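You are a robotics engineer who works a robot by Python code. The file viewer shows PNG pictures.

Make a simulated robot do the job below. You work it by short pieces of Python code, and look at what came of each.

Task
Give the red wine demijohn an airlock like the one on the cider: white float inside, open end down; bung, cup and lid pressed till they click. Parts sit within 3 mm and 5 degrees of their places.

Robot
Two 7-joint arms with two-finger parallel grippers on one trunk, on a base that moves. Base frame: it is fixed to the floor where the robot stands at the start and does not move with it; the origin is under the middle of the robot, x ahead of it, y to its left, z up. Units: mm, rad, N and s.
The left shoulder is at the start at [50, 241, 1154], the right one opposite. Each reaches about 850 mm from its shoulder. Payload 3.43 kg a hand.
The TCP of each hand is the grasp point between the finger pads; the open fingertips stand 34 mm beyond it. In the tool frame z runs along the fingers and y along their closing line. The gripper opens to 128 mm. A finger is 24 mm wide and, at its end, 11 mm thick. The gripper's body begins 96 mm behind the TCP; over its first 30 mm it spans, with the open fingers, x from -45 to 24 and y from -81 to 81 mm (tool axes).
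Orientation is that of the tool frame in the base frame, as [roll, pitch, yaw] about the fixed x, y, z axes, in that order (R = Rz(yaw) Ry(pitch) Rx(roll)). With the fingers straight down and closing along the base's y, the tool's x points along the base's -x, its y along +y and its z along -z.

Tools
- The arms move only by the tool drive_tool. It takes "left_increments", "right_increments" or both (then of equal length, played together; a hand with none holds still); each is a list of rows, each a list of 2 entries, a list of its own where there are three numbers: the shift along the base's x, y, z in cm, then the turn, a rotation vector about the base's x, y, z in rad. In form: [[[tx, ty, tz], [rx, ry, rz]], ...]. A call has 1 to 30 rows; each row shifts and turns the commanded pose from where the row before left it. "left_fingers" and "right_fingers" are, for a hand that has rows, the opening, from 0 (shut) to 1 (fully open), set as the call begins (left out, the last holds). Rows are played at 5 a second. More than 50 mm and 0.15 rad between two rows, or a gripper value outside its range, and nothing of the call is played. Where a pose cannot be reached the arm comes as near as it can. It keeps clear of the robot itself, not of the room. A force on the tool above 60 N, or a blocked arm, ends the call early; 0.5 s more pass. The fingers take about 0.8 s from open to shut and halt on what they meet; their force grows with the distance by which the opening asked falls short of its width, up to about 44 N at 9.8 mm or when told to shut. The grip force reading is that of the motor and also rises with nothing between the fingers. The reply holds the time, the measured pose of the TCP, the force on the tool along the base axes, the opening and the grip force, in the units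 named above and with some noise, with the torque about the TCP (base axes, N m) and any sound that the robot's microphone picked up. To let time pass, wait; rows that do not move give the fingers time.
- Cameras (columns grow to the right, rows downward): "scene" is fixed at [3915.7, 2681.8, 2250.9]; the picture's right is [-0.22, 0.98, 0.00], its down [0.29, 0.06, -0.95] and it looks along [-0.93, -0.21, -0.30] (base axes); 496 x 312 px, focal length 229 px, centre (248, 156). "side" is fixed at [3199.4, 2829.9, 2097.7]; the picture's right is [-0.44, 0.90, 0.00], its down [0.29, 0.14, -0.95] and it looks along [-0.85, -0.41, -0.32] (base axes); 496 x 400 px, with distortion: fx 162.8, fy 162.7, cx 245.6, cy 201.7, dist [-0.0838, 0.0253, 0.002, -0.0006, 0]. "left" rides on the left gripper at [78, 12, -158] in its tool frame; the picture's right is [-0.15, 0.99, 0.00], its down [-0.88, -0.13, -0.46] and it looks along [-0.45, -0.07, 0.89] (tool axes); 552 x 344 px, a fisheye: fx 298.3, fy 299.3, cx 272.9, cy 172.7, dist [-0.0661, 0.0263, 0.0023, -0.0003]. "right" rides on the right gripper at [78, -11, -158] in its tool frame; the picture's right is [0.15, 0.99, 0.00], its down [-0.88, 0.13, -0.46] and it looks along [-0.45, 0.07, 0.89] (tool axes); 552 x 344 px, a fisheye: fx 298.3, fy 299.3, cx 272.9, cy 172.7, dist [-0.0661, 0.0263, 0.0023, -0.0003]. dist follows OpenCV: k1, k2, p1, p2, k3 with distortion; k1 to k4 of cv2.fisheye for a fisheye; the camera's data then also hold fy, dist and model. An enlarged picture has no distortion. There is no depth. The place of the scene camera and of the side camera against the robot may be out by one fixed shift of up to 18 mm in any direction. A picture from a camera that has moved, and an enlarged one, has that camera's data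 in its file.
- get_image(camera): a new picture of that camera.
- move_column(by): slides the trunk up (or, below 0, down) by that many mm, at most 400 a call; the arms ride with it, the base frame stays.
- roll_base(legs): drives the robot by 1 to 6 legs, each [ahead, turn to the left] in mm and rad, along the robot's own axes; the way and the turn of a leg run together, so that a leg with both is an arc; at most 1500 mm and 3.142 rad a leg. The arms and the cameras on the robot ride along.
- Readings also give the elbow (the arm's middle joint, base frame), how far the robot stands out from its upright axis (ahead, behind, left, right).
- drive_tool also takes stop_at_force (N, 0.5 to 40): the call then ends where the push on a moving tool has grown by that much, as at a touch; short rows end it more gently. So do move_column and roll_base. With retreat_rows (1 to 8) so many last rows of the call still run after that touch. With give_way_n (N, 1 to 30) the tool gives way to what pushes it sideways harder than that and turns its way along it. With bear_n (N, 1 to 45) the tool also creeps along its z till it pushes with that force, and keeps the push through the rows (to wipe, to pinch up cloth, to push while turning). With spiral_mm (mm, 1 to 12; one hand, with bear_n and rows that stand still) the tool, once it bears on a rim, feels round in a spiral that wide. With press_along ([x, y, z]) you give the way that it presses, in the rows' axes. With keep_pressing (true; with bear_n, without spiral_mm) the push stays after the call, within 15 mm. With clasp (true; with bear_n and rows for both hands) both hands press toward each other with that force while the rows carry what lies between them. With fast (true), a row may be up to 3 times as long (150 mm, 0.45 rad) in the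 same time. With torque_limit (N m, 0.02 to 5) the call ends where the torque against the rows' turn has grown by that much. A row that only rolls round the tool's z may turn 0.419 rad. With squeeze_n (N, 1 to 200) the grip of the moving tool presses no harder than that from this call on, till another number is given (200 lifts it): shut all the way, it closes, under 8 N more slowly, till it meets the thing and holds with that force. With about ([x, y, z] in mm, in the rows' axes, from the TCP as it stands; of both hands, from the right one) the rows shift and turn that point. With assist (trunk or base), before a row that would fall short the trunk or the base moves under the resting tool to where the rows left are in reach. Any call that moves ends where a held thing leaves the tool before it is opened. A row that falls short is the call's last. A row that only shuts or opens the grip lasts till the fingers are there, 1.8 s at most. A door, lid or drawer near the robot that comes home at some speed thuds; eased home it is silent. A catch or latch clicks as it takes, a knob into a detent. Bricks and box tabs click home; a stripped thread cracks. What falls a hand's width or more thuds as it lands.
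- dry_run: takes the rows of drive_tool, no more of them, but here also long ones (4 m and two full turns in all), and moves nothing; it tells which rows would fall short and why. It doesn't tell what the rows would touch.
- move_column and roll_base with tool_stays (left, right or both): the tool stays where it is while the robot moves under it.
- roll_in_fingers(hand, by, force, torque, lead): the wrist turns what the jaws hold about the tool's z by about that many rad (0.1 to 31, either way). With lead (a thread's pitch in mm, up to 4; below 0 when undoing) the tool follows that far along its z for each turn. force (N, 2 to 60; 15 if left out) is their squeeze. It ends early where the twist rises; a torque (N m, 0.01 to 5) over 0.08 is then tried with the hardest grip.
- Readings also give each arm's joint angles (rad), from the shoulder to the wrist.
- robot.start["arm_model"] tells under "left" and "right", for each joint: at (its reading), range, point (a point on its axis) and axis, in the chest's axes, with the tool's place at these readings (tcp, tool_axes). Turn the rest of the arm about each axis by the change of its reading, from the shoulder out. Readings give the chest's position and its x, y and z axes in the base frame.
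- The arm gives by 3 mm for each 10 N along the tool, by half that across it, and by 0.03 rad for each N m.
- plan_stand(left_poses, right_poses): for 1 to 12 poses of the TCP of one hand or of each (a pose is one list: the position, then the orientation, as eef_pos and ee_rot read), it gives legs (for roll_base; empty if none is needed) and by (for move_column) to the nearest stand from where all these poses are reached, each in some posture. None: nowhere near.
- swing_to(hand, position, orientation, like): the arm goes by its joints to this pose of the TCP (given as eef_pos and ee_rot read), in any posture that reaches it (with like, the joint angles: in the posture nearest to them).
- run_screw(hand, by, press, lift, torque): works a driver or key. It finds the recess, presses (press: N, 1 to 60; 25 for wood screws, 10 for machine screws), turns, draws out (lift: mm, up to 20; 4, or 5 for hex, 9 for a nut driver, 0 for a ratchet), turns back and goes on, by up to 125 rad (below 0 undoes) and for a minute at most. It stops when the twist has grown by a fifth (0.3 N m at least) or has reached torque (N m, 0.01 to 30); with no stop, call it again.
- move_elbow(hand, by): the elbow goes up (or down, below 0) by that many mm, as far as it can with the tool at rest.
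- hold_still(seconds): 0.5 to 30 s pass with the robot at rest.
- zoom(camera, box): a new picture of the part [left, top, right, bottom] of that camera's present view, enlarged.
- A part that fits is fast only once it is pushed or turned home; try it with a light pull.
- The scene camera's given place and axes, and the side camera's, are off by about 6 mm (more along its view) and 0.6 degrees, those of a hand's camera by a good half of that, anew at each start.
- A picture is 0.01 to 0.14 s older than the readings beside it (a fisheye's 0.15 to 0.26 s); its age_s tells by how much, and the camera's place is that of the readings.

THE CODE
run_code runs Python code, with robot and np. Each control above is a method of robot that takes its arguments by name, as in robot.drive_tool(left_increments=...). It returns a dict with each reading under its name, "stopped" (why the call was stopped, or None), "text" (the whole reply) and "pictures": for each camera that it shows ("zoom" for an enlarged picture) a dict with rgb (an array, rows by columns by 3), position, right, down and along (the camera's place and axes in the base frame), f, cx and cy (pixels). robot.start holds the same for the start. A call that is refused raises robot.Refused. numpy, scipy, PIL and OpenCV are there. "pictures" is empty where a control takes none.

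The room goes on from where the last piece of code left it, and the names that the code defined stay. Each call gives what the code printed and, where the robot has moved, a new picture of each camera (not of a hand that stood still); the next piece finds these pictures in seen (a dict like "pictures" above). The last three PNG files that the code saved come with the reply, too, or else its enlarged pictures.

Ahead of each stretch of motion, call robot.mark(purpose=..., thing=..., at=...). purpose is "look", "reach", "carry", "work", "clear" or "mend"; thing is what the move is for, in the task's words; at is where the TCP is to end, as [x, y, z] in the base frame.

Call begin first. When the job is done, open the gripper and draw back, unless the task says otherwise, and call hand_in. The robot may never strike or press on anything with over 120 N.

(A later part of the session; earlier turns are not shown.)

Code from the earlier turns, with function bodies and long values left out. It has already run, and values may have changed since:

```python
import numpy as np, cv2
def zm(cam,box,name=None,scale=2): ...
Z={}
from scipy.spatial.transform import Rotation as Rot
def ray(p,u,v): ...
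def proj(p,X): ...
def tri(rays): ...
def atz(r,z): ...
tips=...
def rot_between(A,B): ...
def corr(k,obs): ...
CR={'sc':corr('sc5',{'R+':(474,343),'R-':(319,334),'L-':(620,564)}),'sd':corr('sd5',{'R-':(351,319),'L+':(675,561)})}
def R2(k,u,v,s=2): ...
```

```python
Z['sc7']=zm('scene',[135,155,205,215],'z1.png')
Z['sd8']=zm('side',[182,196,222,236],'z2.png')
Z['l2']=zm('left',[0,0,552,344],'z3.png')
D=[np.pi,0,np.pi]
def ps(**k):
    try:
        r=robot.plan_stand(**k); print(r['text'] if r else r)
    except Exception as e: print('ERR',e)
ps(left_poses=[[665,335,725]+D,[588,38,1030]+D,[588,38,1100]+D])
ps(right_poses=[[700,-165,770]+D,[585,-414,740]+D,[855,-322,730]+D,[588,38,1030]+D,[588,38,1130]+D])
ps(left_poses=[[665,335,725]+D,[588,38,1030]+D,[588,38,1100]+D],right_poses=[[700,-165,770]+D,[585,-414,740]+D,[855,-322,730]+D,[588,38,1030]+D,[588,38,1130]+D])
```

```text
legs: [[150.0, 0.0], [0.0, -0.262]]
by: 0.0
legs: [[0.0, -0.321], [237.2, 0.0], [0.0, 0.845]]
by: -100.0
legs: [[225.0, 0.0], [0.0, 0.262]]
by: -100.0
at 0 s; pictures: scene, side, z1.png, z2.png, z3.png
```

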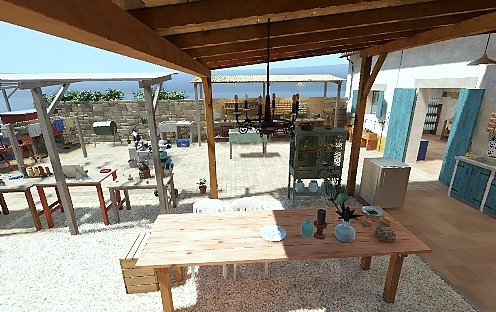

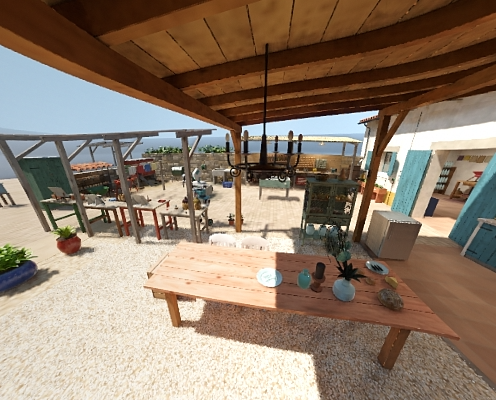

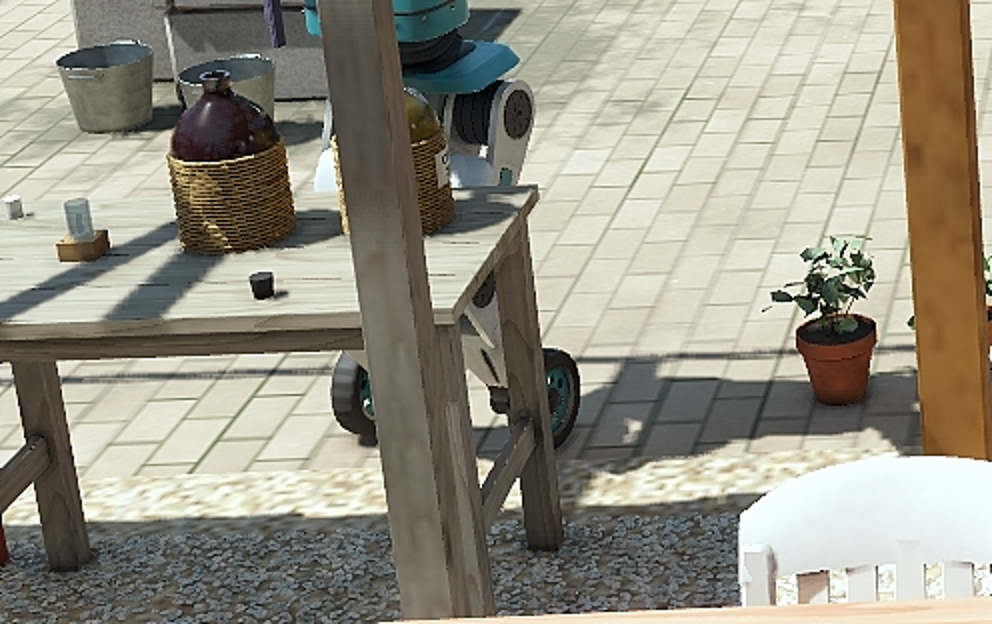

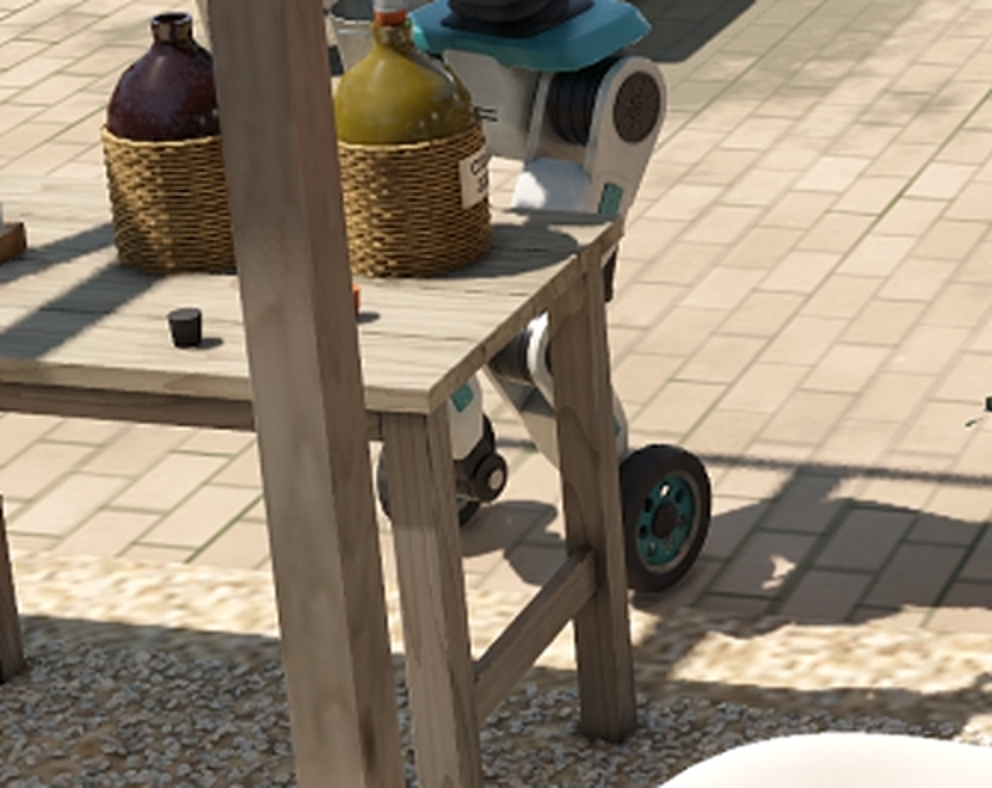

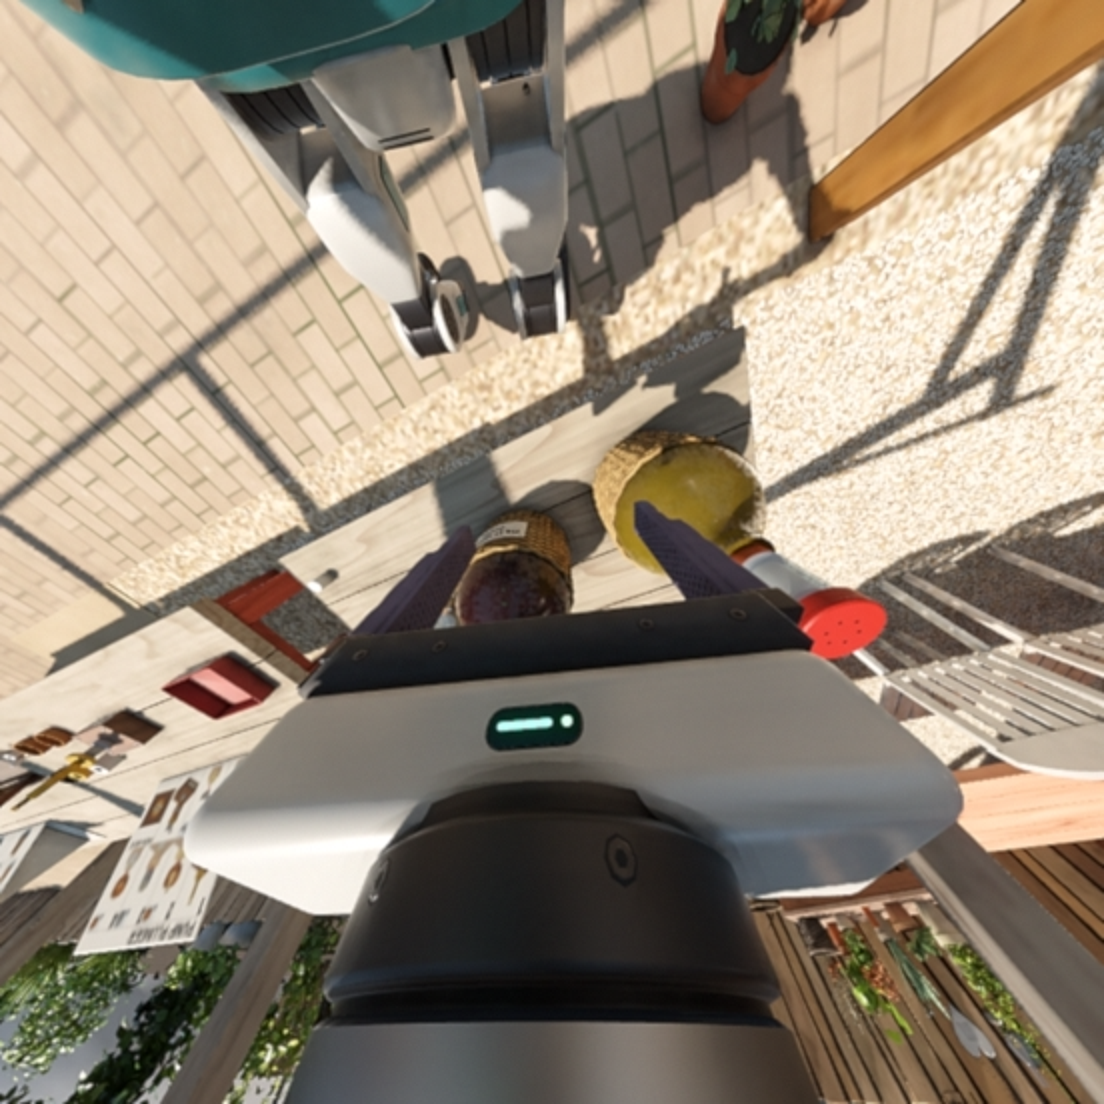

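```python
print('hip',tri([R2('sd8',637,100),R2('sc7',517,113)]))
print('wheel',tri([R2('sd8',667,520),R2('sc7',560,398)]))
print('knee',tri([R2('sd8',510,350),R2('l2',540,325)]))
print('plate front',tri([R2('sd8',412,40),R2('l2',180,80)]))
for k,u,v in [('sd8',612,735),('sc7',545,548),('sc7',65,568)]:
    print('leg',atz(R2(k,u,v),0))
print('post', atz(ray(robot.start['pictures']['scene'],164,213),0), atz(ray(robot.start['pictures']['side'],199,243),0))
# post azimuth intersection
o1,d1=R2('sc3',440,60); o2,d2=R2('sd2',300,100)
A=np.array([d1[:2],-d2[:2]]).T; t=np.linalg.solve(A,(o2-o1)[:2]); print('post xy',o1+t[0]*d1,o2+t[1]*d2)
print('table edge',[atz(R2('l2',*q),700) for q in [(742,327),(280,557),(500,440)]])
print('table edge',[atz(R2('r1',*q),700) for q in [(360,152),(1100,60),(200,507)]],[atz(R2('r2',*q),700) for q in [(852,210),(0,318)]])
print('basket',[atz(R2('sd2',*q),700) for q in [(120,595),(655,580),(440,600)]])
```

```text
hip (array([-49.5, 200.9, 717.7]), [1.1, 1.1])
wheel (array([114.9, 331.9, 191.3]), [2.4, 2.4])
knee (array([155.6, 126.8, 416.3]), [3.6, 3.6])
plate front (array([   6. , -161.4,  767.5]), [18.8, 18.8])
leg [349.2 406.7   0. ]
leg [341.1 407.2   0. ]
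leg [ 595.2 -426.6    0. ]
post [639.8 370.    0. ] [756.5 445.3   0. ]
post xy [1100.8  692.4 1197.4] [1100.8  692.4 1323.1]
table edge [array([269.8, 419.2, 700. ]), array([ 522.5, -482.5,  700. ]), array([366.5,  35. , 700. ])]
table edge [array([ 495.8, -396.7,  700. ]), array([ 423.9, -142.2,  700. ]), array([ 656.3, -458.2,  700. ])] [array([266. , 415.6, 700. ]), array([ 425.4, -142.5,  700. ])]
basket [array([660.6, -21.5, 700. ]), array([436.9, 356.5, 700. ]), array([551.8, 226.1, 700. ])]
at 0 s; pictures: none, as the robot has not moved
```

```python
Z['r3']=zm('right',[0,0,552,344],'z1.png')
Z['sd9']=zm('side',[190,192,214,212],'z2.png')
for k in ['l2','r3','sd9']:
    p=Z[k]; print(k,p['f'],p['cx'],p['cy'], p['rgb'].shape)
```

```text
l2 128.7 275.8 275.8 (552, 552, 3)
r3 128.7 275.8 275.8 (552, 552, 3)
sd9 2262.0 857.7 193.8 (394, 496, 3)
at 0 s; pictures: z1.png, z2.png
```

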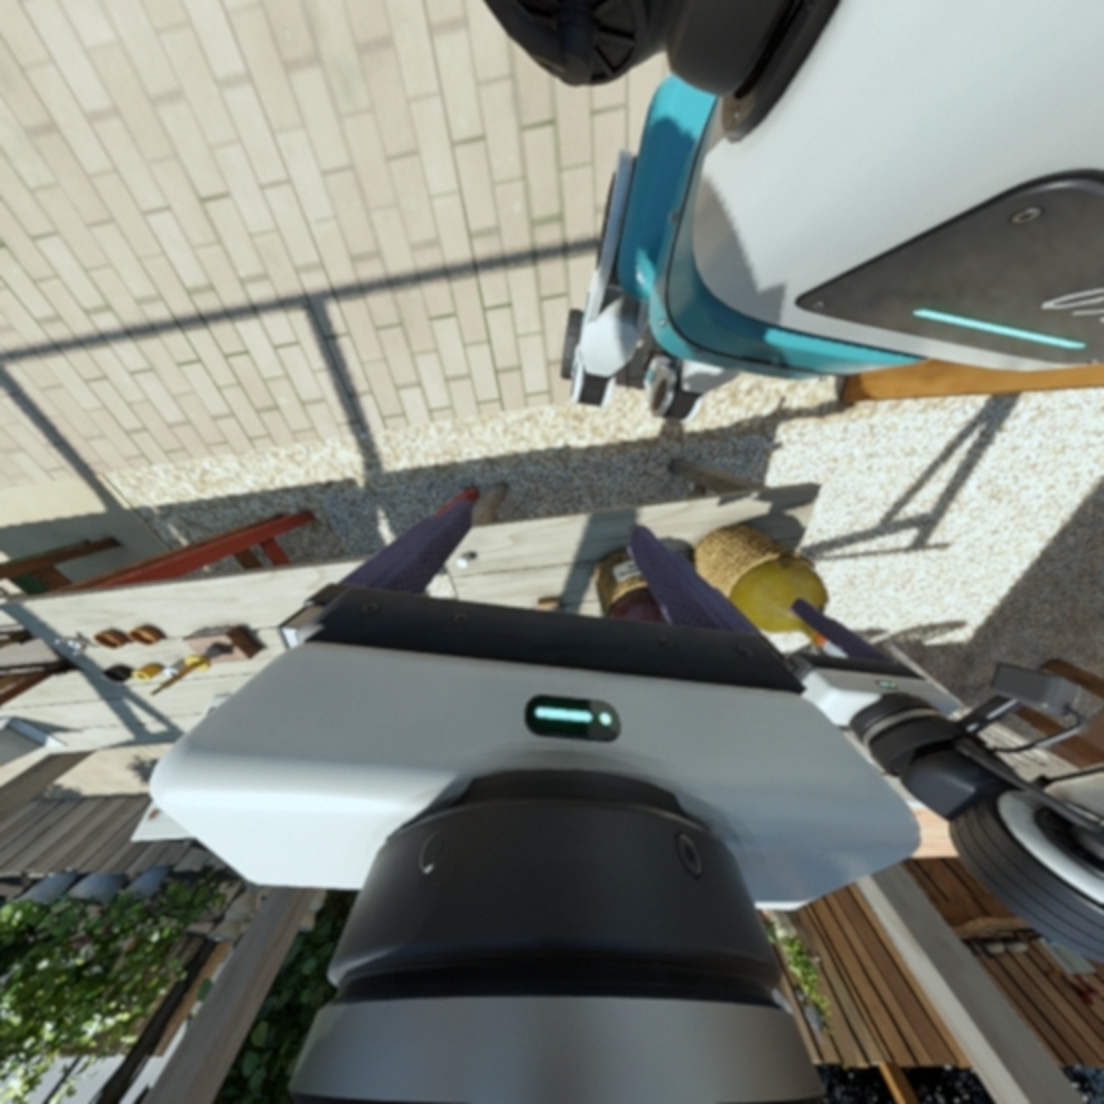

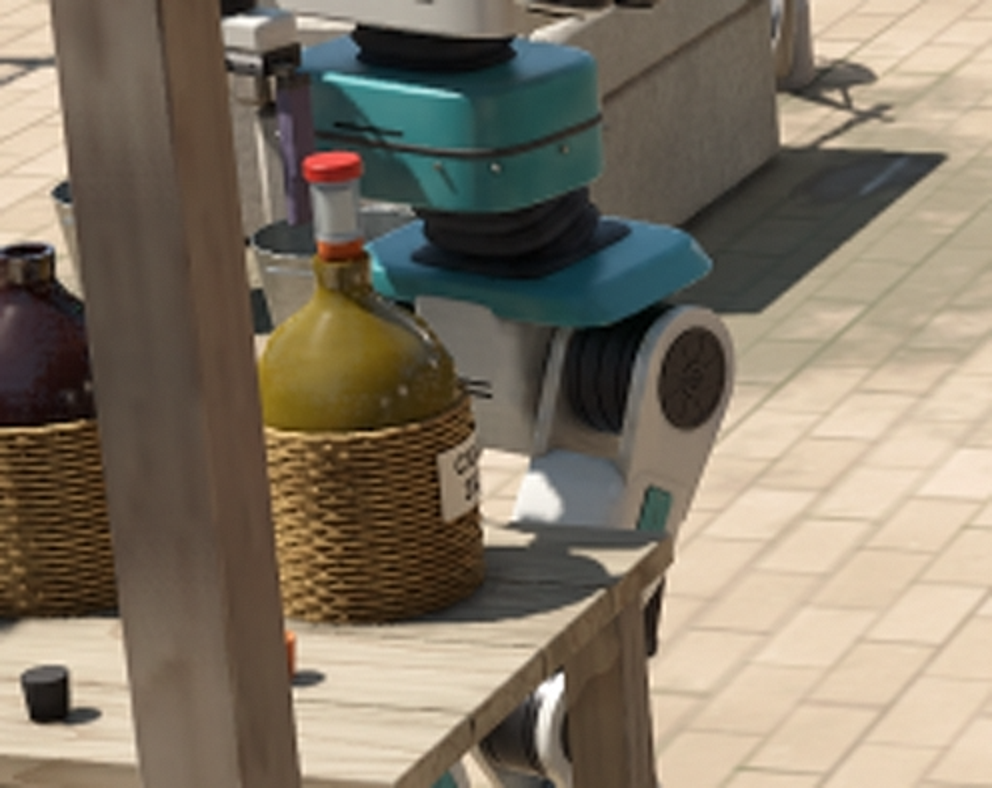

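```python
print('R knee',tri([R2('l2',437,354),R2('r3',590,403)]))
print('L knee',tri([R2('l2',542,335),R2('r3',675,419)]))
print('R thigh cover top',tri([R2('l2',328,160),R2('r3',612,287)]))
print('R thigh cover bottom',tri([R2('l2',400,300),R2('r3',597,373)]))
print('L thigh cover top',tri([R2('l2',522,140),R2('sd9',575,452)]))
print('pelvis vent',tri([R2('l2',432,133),R2('sd9',490,388)]))
AM=robot.start['arm_model']
def fk(hand,q,full=False):
    m=AM[hand]; R=np.eye(3); t=np.zeros(3); pts=[]; axs=[]
    for i in range(7):
        p=R@np.array(m['point'][i])+t; a=R@np.array(m['axis'][i]); a/=np.linalg.norm(a)
        pts.append(p); axs.append(a)
        Ri=Rot.from_rotvec(a*(q[i]-m['at'][i])).as_matrix()
        R=Ri@R; t=Ri@(t-p)+p
    tcp=R@np.array(m['tcp'])+t; Rt=R@np.array(m['tool_axes']).T
    return (tcp,Rt,np.array(pts),np.array(axs)) if full else (tcp,Rt)
r=robot.dry_run(left_increments=[[[0,10,18],[0,0,0]]])
print(r['text'])
print({k:v for k,v in r.items() if k not in('text','pictures')})
```

```text
R knee (array([ 166. , -124.3,  412.7]), [3.7, 3.7])
L knee (array([172.9, 132.5, 443. ]), [4.9, 4.9])
R thigh cover top (array([ -33.2, -144.7,  590. ]), [2.6, 2.6])
R thigh cover bottom (array([ 102.3, -132.3,  518. ]), [0.6, 0.6])
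L thigh cover top (array([ 37.7, 132.3, 655.2]), [6.2, 6.2])
pelvis vent (array([ 41.5,  33.8, 702.4]), [1.2, 1.2])
every row is in reach
{'stopped': None, 'every row is in reach': ''}
at 0 s; pictures: scene, side
```

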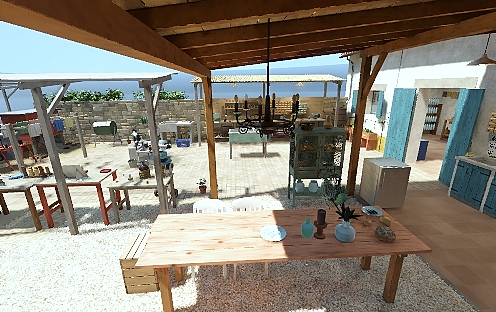

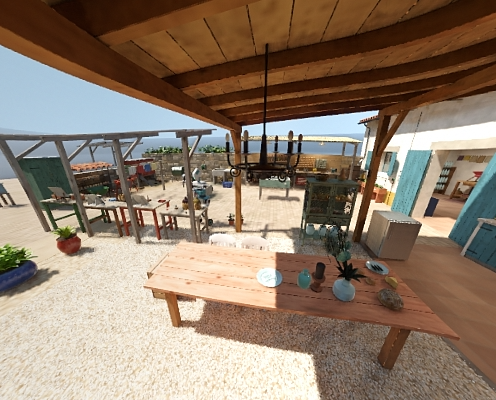

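```python
from scipy.spatial.transform import Slerp
from scipy.interpolate import PchipInterpolator
S=dict(robot.start)
def upd(r,show=True):
    global S
    for k,v in r.items():
        if k not in('pictures',): S[k]=v
    if show: print(r['text'])
    return r
def pose(h): return np.array(S[h+'_eef_pos'],float),Rot.from_euler('xyz',S[h+'_ee_rot'])
RD=Rot.from_euler('xyz',[np.pi,0,np.pi])
def down(yaw): return Rot.from_rotvec([0,0,yaw])*RD
def path(p0,R0,wps,n=None,step=38.,rstep=0.12,ease=True):
    P=[np.array(p0,float)]+[np.array(w[0],float) for w in wps]
    Rs=[R0]
    for w in wps: Rs.append(w[1] if w[1] is not None else Rs[-1])
    L=[max(np.linalg.norm(P[i+1]-P[i])/step,(Rs[i+1]*Rs[i].inv()).magnitude()/rstep,1e-3) for i in range(len(wps))]
    s=np.concatenate([[0],np.cumsum(L)])
    f=PchipInterpolator(s,np.array(P)); sl=Slerp(s,Rot.concatenate(Rs))
    N=n or int(np.ceil(s[-1]))+(2 if ease else 0)
    while True:
        w=np.ones(N)
        if ease and N>=4: w[0]=.45;w[-1]=.3;w[-2]=.7;w[1]=.85
        u=np.concatenate([[0],np.cumsum(w)])/w.sum()*s[-1]; u[-1]=s[-1]
        pp=f(u); rr=sl(np.clip(u,0,s[-1]))
        rows=[[list(map(float,(pp[i+1]-pp[i])/10)),list(map(float,(rr[i+1]*rr[i].inv()).as_rotvec()))] for i in range(N)]
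        if n or (max(np.linalg.norm(r[0]) for r in rows)<4.9 and max(np.linalg.norm(r[1]) for r in rows)<0.148): break
        N+=1
    return rows
def rows_to(h,wps,**k):
    p,R=pose(h); return path(p,R,wps,**k)
def long_rows(h,wps):
    p,R=pose(h); out=[]
    for q,Q in wps:
        q=np.array(q,float); out.append([list(map(float,(q-p)/10)),list(map(float,(Q*R.inv()).as_rotvec()))]); p,R=q,Q
    return out
th=0.275; B=np.array([209.,29.,0])
def rel(X): return Rot.from_rotvec([0,0,-th]).apply(np.array(X,float)-B)
bung=rel([665,335,728]); wine=rel([588,38,990]); cider=rel([480,277,1072]); cup=rel([700,-168,780]); flo=rel([585,-414,745]); lid=rel([855,-322,736])
print(bung,wine,cider,cup,flo,lid)
up=lambda X,z: np.array([X[0],X[1],z])
print(robot.dry_run(left_increments=long_rows('left',[([470,170,1170],down(0.2)),(up(bung,1120),down(.78)),(bung,down(.78)),(up(bung,1080),down(.78)),(up(wine,1070),down(0)),(up(wine,1010),down(0))]))['text'])
print(robot.dry_run(right_increments=long_rows('right',[(up(cup,1050),down(0)),(cup,down(0)),(up(cup,1100),down(0)),(up(wine,1110),down(0)),(up(wine,1050),down(0)),(up(wine,1140),down(0)),(up(cup,1100),down(0)),(up(flo,850),down(0)),(flo,down(0)),(up(cup,1100),down(0)),(up(lid,850),down(0)),(lid,down(0))]))['text'])
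```

```text
[522.  170.7 728. ] [367.2 -94.3 990. ] [ 328.2  165.1 1072. ] [ 419.1 -322.9  780. ] [ 241.6 -528.5  745. ] [ 526.4 -513.2  736. ]
every row is in reach
right hand would fall short: row 4, 5, 6, 8, 9, 11, 12 (row 4: joint 2 at its end (1 is at the shoulder); short by 21.0 mm and 0.0 rad; another posture of the arm reaches the last pose; with assist the robot looks for a place from which the rows are in reach)
at 0 s; pictures: scene, side
```

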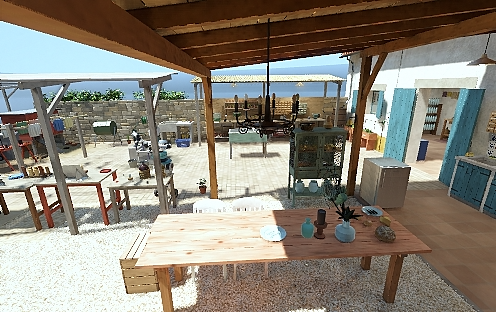

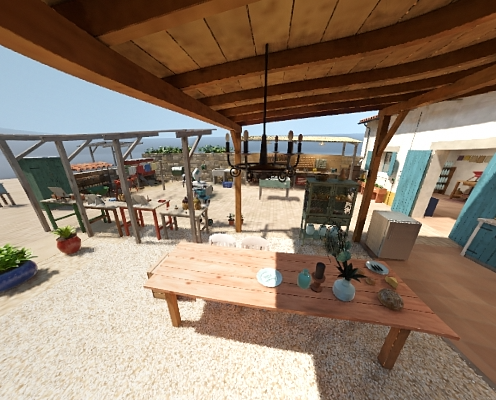

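```python
from scipy.optimize import least_squares
def chest():
    return np.array(S['chest position'],float),np.array(S['chest axes'],float).T
def ik(hand,p,R,q0,elb=None,ch=None):
    c,A=ch if ch is not None else chest()
    pl=A.T@(np.array(p,float)-c); Rl=A.T@R.as_matrix()
    rg=np.array(AM[hand]['range'])
    def f(q):
        t,Rt,pts,ax=fk(hand,q,True)
        e=[(t-pl),200*Rot.from_matrix(Rt@Rl.T).as_rotvec(),0.5*(q-np.array(q0))]
        if elb is not None: e.append([0.05*(pts[3][2]+c[2]-elb)])
        return np.concatenate(e)
    s=least_squares(f,np.clip(q0,rg[:,0]+.02,rg[:,1]-.02),bounds=(rg[:,0],rg[:,1]))
    t,Rt,pts,ax=fk(hand,s.x,True)
    return s.x,np.linalg.norm(t-pl),A@pts[3]+c
np.set_printoptions(precision=2)
q0=[1.8,0.7,-1.8,1.5,-1.0,1.6,-1.9]
for nm,p,y in [('pre',[390,-330,1080],-.5),('cup',cup,-.5),('wine',up(wine,1130),-.5),('flo',flo,-1.2),('lid',lid,-.8)]:
    print(nm,ik('right',p,down(y),q0))
robot.mark(purpose='reach',thing='orange bung',at=[470,170,1170])
r=upd(robot.drive_tool(left_increments=rows_to('left',[([435,125,1105],down(0.15)),([470,170,1170],down(0.4))]),left_fingers=0.6))
```

```text
pre (array([ 2.12,  1.16, -1.69,  1.9 , -1.24,  1.86, -1.87]), np.float64(0.0007775589459882599), array([ 172.42, -516.49, 1224.94]))
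cup (array([ 1.58,  1.07, -2.03,  1.84, -1.69,  1.13, -1.84]), np.float64(0.001018761453046947), array([ 216.07, -502.54, 1146.17]))
wine (array([ 2.24,  0.52, -1.67,  1.81, -0.95,  1.66, -1.35]), np.float64(0.0007291566444406463), array([ 269.8 , -375.96, 1326.32]))
flo (array([ 1.48,  1.81, -2.09,  1.9 , -1.77,  0.99, -1.8 ]), np.float64(0.0016135281998860484), array([  -7.26, -545.08, 1148.96]))
lid (array([ 1.38,  0.86, -1.98,  0.79, -1.25,  1.09, -2.46]), np.float64(0.002284995137084711), array([ 261.18, -462.65, 1104.28]))
time_s: 1.9
left_eef_pos: [469.2, 169.3, 1170.3]
left_ee_rot: [-3.138, -0.002, -2.742]
left_ft_force: [-1.1, -0.9, -0.9]
left_ft_torque: [-0.02, 0.04, -0.03]
left_grip_width: 77.4
left_grasp_force: 0.0
left_joint angles: [2.199, 0.536, -1.71, 1.391, -1.065, 1.843, -1.852]
left_elbow: [274.5, 381.3, 1314.9]
right_eef_pos: [301.5, -218.9, 1154.7]
right_ee_rot: [3.141, 0.003, 3.141]
right_ft_force: [0.6, -0.3, -0.5]
right_ft_torque: [-0.02, -0.02, -0.01]
right_grip_width: 128.0
right_grasp_force: 0.1
right_joint angles: [-0.194, 2.36, 0.817, 2.068, -0.661, 1.562, -2.227]
right_elbow: [109.4, -450.6, 1379.5]
left joints allow a turn about the tool's z of: [1.222, -5.236]
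trunk travel left (down, up): [-325.0, 76.0]
robot x, y, heading: [0.4, -1.8, -0.002]
stands out: [517.0, 280.0, 449.0, 520.0]
chest position: [0.4, 1.4, 1153.7]
chest axes: [[1.0, 0.0, -0.0001], [0.0, 1.0, -0.0002], [0.0001, 0.0002, 1.0]]
at 2 s; pictures: scene, left, side
```

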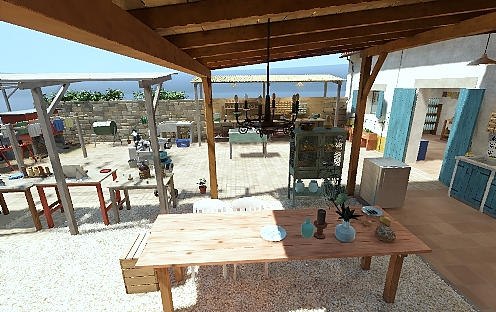

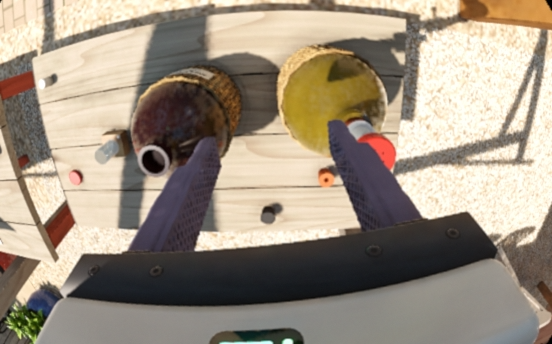

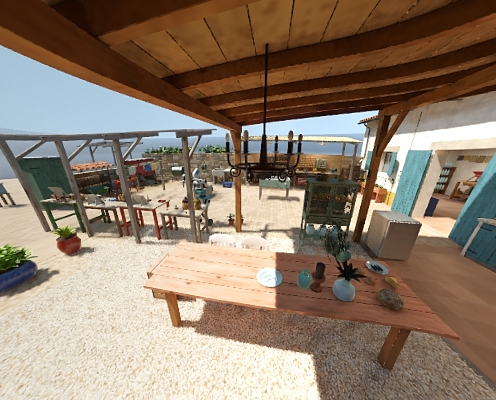

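```python
def zc(cam,u,v,h,key,name=None,scale=2):
    Z[key]=zm(cam,[u-h,v-h,u+h,v+h],name,scale); p=Z[key]
    print(key,p['position'],p['f'],p['cx'],p['cy'],p['rgb'].shape); return p
zc('left',335,165,62,'la1','z1.png')
zc('left',154,160,30,'la2','z2.png')
zc('left',85,130,65,'la3','z3.png')
zc('left',326,178,20,'la4')
```

```text
la1 [ 392.5  151.4 1328.5] 1205.3 -0.7 311.1 (552, 552, 3)
la2 [ 392.5  151.4 1328.5] 2059.2 1171.6 374.5 (552, 552, 3)
la3 [ 392.5  151.4 1328.5] 641.1 836.1 419.2 (552, 552, 3)
la4 [ 392.5  151.4 1328.5] 2059.2 -98.0 238.4 (552, 552, 3)
at 2 s; pictures: z1.png, z2.png, z3.png
```

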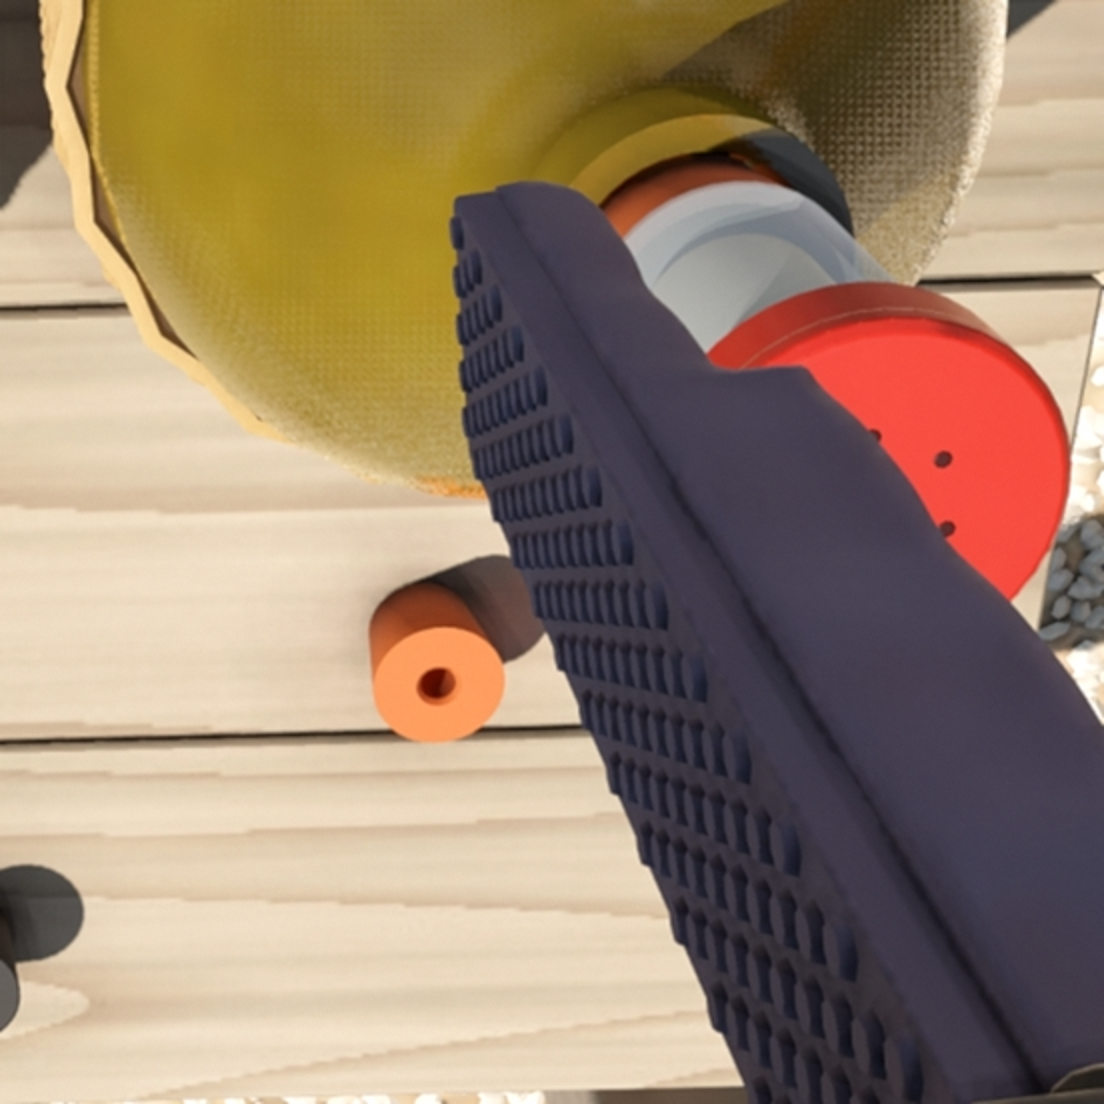

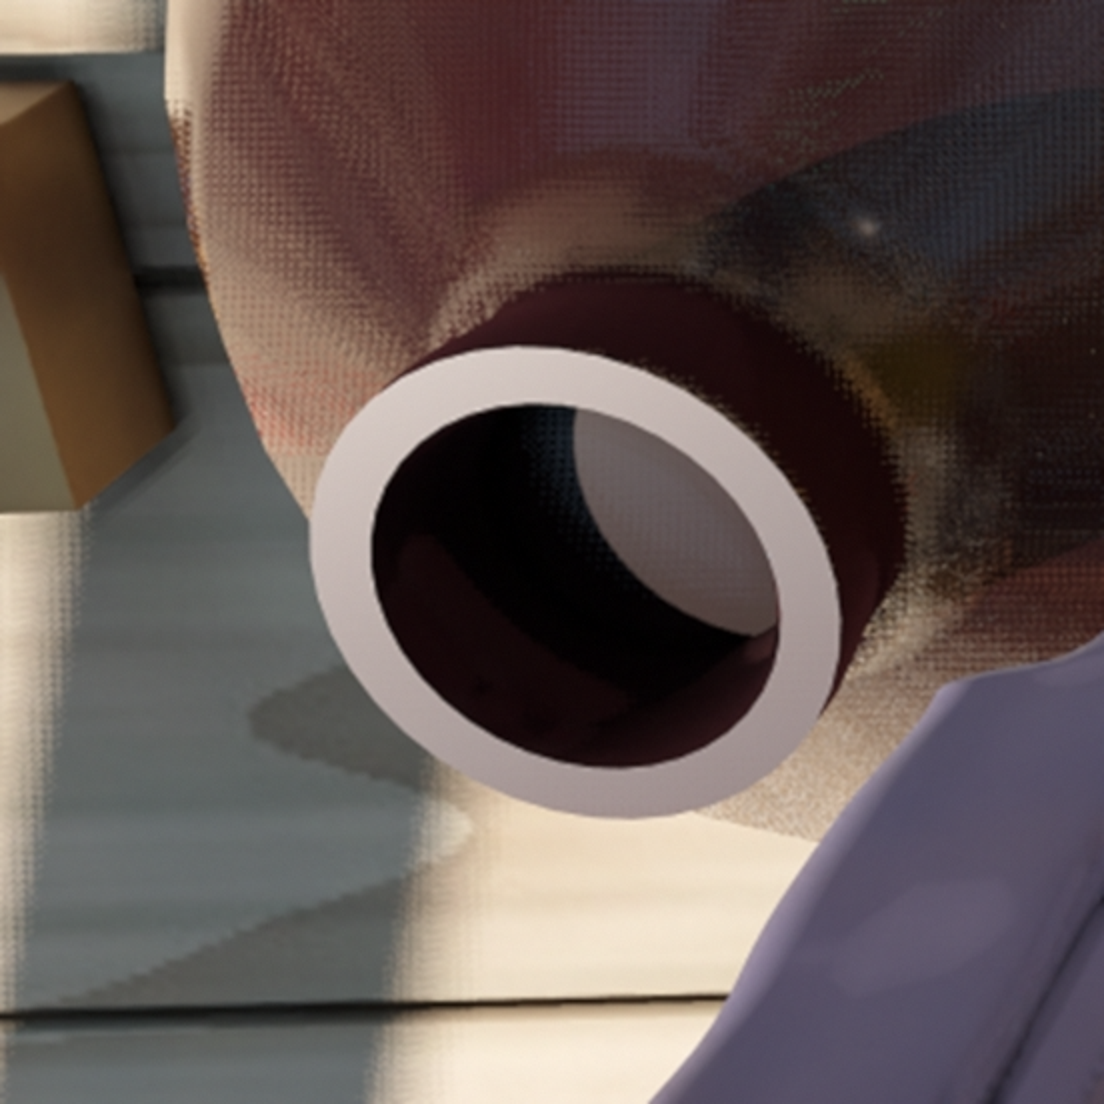

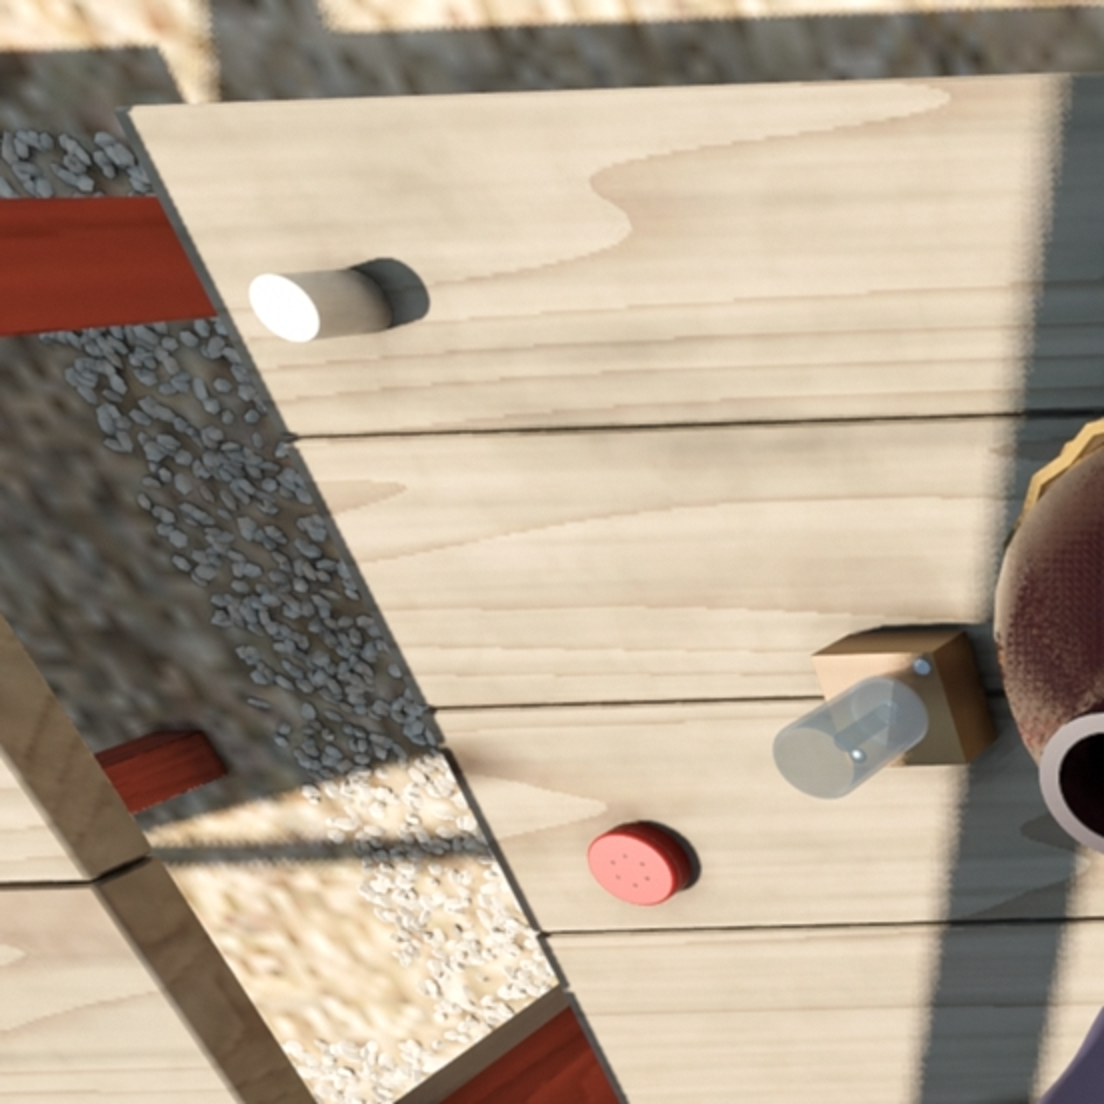

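```python
np.set_printoptions(precision=1)
print('neck',tri([R2('la2',575,583),R2('sc1',615,293),R2('sd1',686,252)]))
print('float',tri([R2('la3',284,307),R2('r1',286,403)]),tri([R2('la3',284,307),R2('sc2',147,146),R2('sd1',338,463)]))
print('screw',tri([R2('la3',921,666),R2('r1',958,707)]))
print('gap end',tri([R2('la3',292,437),R2('r1',205,506)]))
print('grain',tri([R2('la3',592,183),R2('r1',613,215)]),tri([R2('la3',949,97),R2('r1',1058,88)]))
print('cup top',tri([R2('la3',813,762),R2('sc2',295,152),R2('sd1',412,485)]))
print('lid',tri([R2('la3',630,870),R2('sc6',337,340),R2('sd1',156,603)]))
print('bung',atz(R2('la1',437,684),733))
def circ(k,pts,z,s=2):
    P=np.array([atz(R2(k,u,v,s),z)[:2] for u,v in pts])
    A=np.c_[2*P,np.ones(len(P))]; x=np.linalg.lstsq(A,(P**2).sum(1),rcond=None)[0]
    r=np.sqrt(x[2]+x[0]**2+x[1]**2); return x[:2],round(2*r,2),round(float(np.std(np.linalg.norm(P-x[:2],axis=1))),2)
print('neck outer',circ('la2',[(310,540),(530,345),(840,620),(625,818)],990),'inner',circ('la2',[(371,550),(540,403),(780,610),(615,768)],990))
print('bung top',circ('la1',[(373,685),(440,626),(505,683),(435,742)],733))
```

```text
neck (array([584.8,  34.6, 989.6]), [0.7, 0.6, 0.5])
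float (array([ 586.1, -415. ,  734.3]), [3.4, 3.4]) (array([ 587.4, -413.4,  733.4]), [4.1, 4.1, 0.3])
screw (array([ 687.8, -153.1,  732.3]), [2.1, 2.1])
gap end (array([ 659.6, -458.2,  699.5]), [3.1, 3.1])
grain (array([ 509.9, -306.9,  699.7]), [2.4, 2.4]) (array([ 437.7, -155.6,  700.4]), [1.8, 1.8])
cup top (array([ 716.4, -167.2,  795.7]), [2.5, 2.8, 0.9])
lid (array([ 859.1, -316.7,  712.3]), [3.5, 5.2, 1.9])
bung [677.3 349.7 733. ]
neck outer (array([585.5,  34.3]), np.float64(47.26), 0.0) inner (array([585.6,  34.3]), np.float64(36.5), 0.0)
bung top (array([677.4, 350.3]), np.float64(37.13), 0.04)
at 2 s; pictures: none, as the robot has not moved
```

```python
tp=[420,-325,1050]
q,e,el=ik('right',tp,down(-.5),[1.9,1.0,-1.8,1.7,-1.2,1.6,-1.9],elb=1230); print(q,e,el)
robot.mark(purpose='reach',thing='cup',at=tp)
r=upd(robot.swing_to(hand='right',position=tp,orientation=list(map(float,down(-.5).as_euler('xyz'))),like=list(map(float,q))))
```

```text
[ 2.1  1.1 -1.8  1.8 -1.3  1.7 -1.9] 0.00034344053534320095 [ 187.8 -507.6 1230. ]
time_s: 6.7
left_eef_pos: [469.1, 168.9, 1170.0]
left_ee_rot: [-3.138, 0.0, -2.743]
left_ft_force: [0.3, -0.1, -0.8]
left_ft_torque: [0.02, -0.04, -0.01]
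left_grip_width: 77.4
left_grasp_force: 0.0
left_joint angles: [2.21, 0.532, -1.723, 1.391, -1.058, 1.838, -1.857]
left_elbow: [275.4, 383.9, 1315.7]
right_eef_pos: [420.1, -324.1, 1049.9]
right_ee_rot: [-3.138, 0.0, 2.645]
right_ft_force: [0.6, 0.1, -1.0]
right_ft_torque: [-0.03, -0.02, 0.0]
right_grip_width: 128.0
right_grasp_force: 0.0
right_joint angles: [2.051, 1.101, -1.74, 1.836, -1.293, 1.768, -1.899]
right_elbow: [193.6, -509.0, 1223.5]
trunk travel left (down, up): [-325.0, 76.0]
robot x, y, heading: [0.4, -1.8, -0.002]
stands out: [517.0, 280.0, 449.0, 574.0]
chest position: [-0.2, -0.2, 1153.3]
chest axes: [[1.0, 0.0, -0.0001], [0.0, 1.0, -0.0001], [0.0001, 0.0001, 1.0]]
at 7 s; pictures: scene, right, side
```

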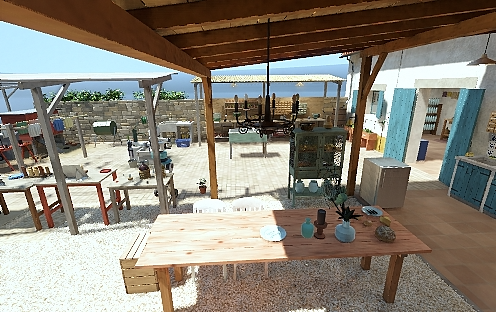

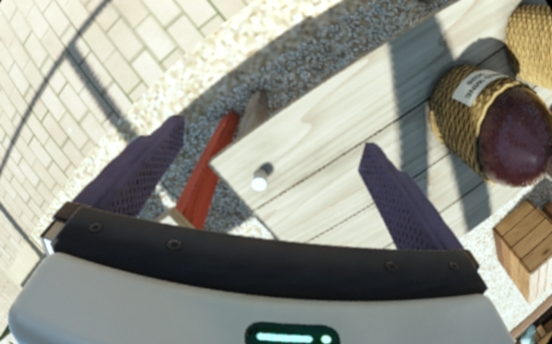

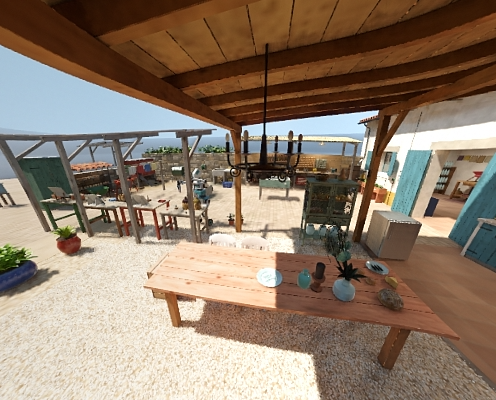

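```python
zc('right',250,180,45,'rb1','z1.png')
robot.mark(purpose='reach',thing='orange bung',at=[615,319,1170])
r=upd(robot.roll_base(legs=[[212,0.275]]))
```

```text
rb1 [ 346.1 -296.8 1207. ] 1778.8 418.4 230.1 (552, 552, 3)
time_s: 8.7
left_eef_pos: [617.6, 319.4, 1169.1]
left_ee_rot: [-3.138, -0.002, -2.472]
left_ft_force: [-0.6, 0.4, 0.0]
left_ft_torque: [-0.05, -0.01, 0.0]
left_grip_width: 77.4
left_grasp_force: 0.1
left_joint angles: [2.21, 0.532, -1.721, 1.389, -1.058, 1.84, -1.857]
left_elbow: [371.8, 468.3, 1315.0]
right_eef_pos: [703.6, -172.7, 1050.3]
right_ee_rot: [-3.138, 0.002, 2.915]
right_ft_force: [-0.3, -0.8, -0.1]
right_ft_torque: [-0.02, 0.01, 0.01]
right_grip_width: 128.0
right_grasp_force: 0.0
right_joint angles: [2.049, 1.101, -1.738, 1.834, -1.293, 1.768, -1.901]
right_elbow: [531.0, -410.2, 1222.5]
trunk travel left (down, up): [-324.0, 77.0]
robot x, y, heading: [209.1, 27.2, 0.27]
stands out: [517.0, 280.0, 449.0, 574.0]
chest position: [209.6, 27.7, 1152.9]
chest axes: [[0.9635, 0.2677, -0.0003], [-0.2677, 0.9635, -0.0002], [0.0003, 0.0003, 1.0]]
at 9 s; pictures: scene, right, left, side, z1.png
```

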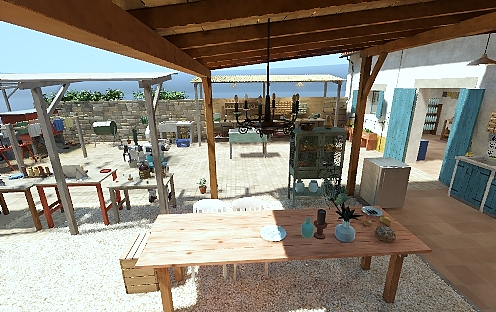

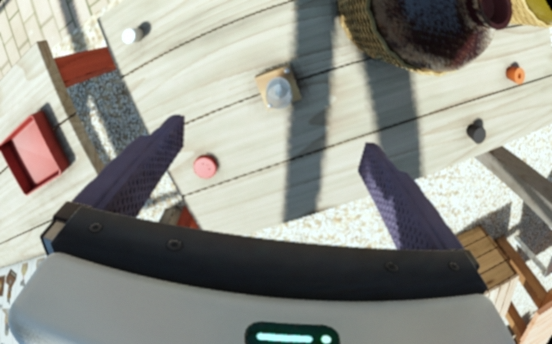

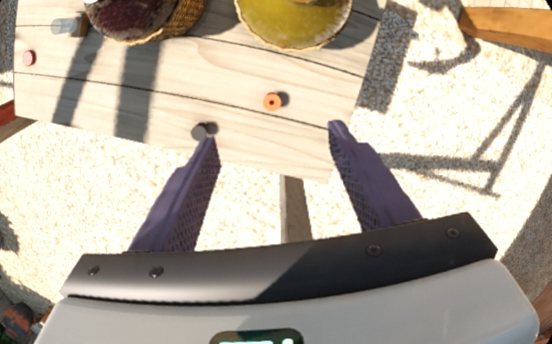

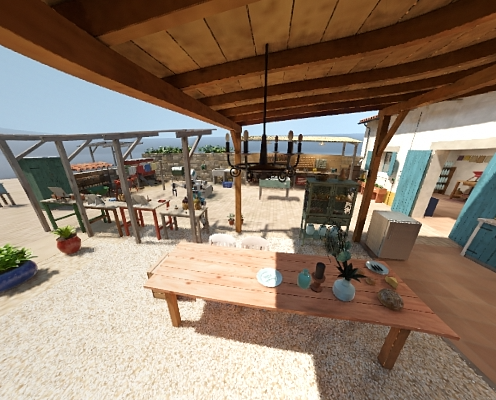

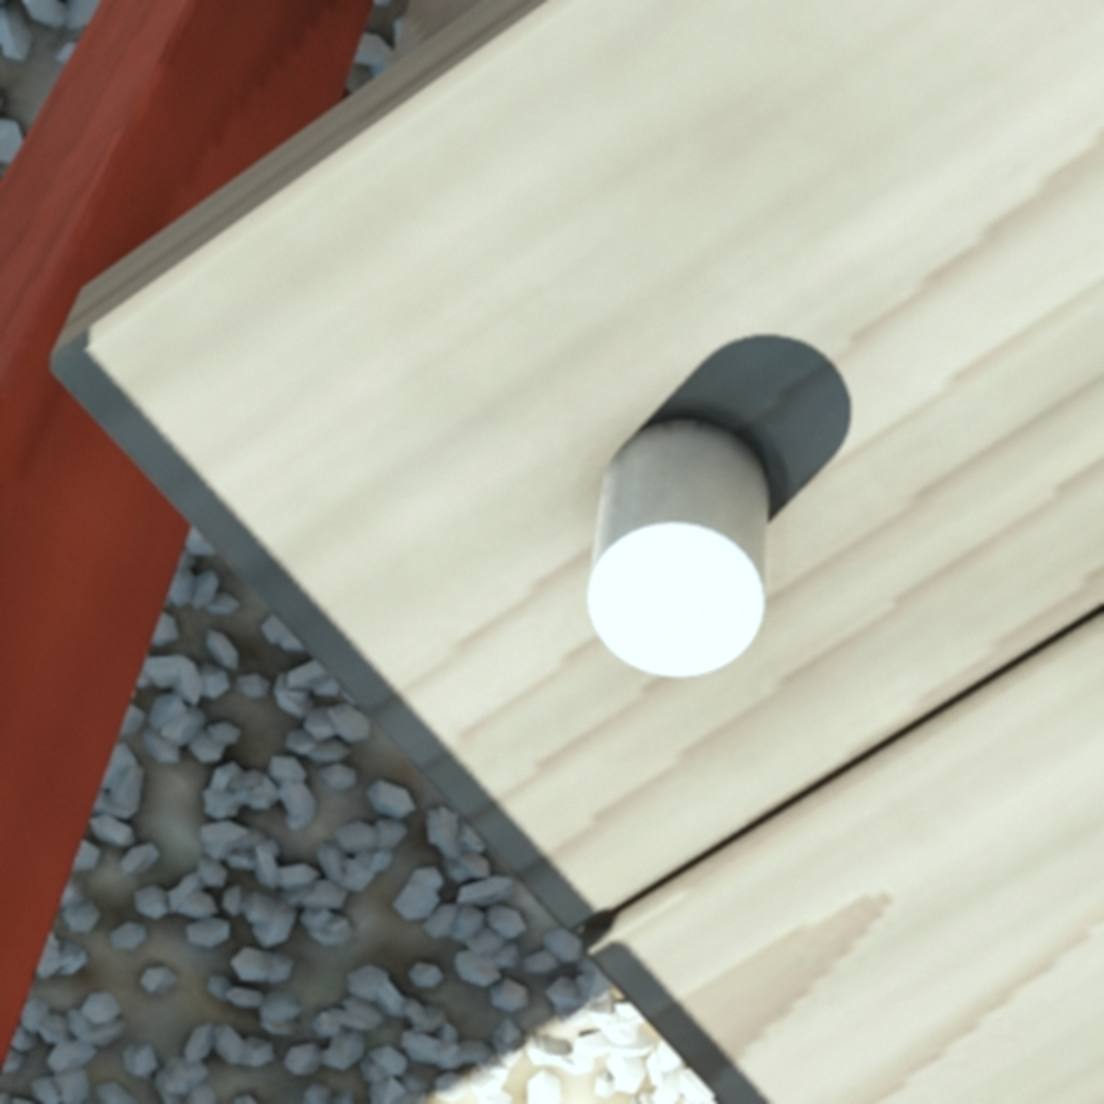

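```python
POSE={}
def zc(cam,u,v,h,key,name=None,scale=2):
    Z[key]=zm(cam,[u-h,v-h,u+h,v+h],name,scale); p=Z[key]
    if cam in('left','right'): POSE[key]=(cam,S[cam+'_grip_width'])
    print(key,p['position'],p['f'],p['cx'],p['cy'],p['rgb'].shape); return p
zc('left',272,115,75,'lc1','z1.png')
zc('right',279,90,25,'rc1','z2.png')
zc('right',275,140,110,'rc2','z3.png')
zc('left',272,102,20,'lc2'); zc('right',205,166,20,'rc3'); zc('right',130,36,25,'rc4'); zc('right',515,74,20,'rc5'); zc('left',45,40,40,'lc3'); zc('right',490,25,25,'rc6')
```

```text
lc1 [ 548.4  280.4 1328.1] 982.1 279.1 490.2 (552, 552, 3)
rc1 [ 624.4 -166.  1207.6] 2059.2 230.9 869.9 (552, 552, 3)
rc2 [ 624.4 -166.  1207.6] 637.8 269.8 364.7 (552, 552, 3)
lc2 [ 548.4  280.4 1328.1] 2059.2 281.9 776.8 (552, 552, 3)
rc3 [ 624.4 -166.  1207.6] 2059.2 758.1 324.0 (552, 552, 3)
rc4 [ 624.4 -166.  1207.6] 1829.7 1373.9 1323.2 (552, 552, 3)
rc5 [ 624.4 -166.  1207.6] 1302.2 -1304.2 924.8 (552, 552, 3)
lc3 [ 548.4  280.4 1328.1] 610.8 1033.9 726.5 (552, 552, 3)
rc6 [ 624.4 -166.  1207.6] 1047.3 -887.2 1069.5 (552, 552, 3)
at 9 s; pictures: z1.png, z2.png, z3.png
```

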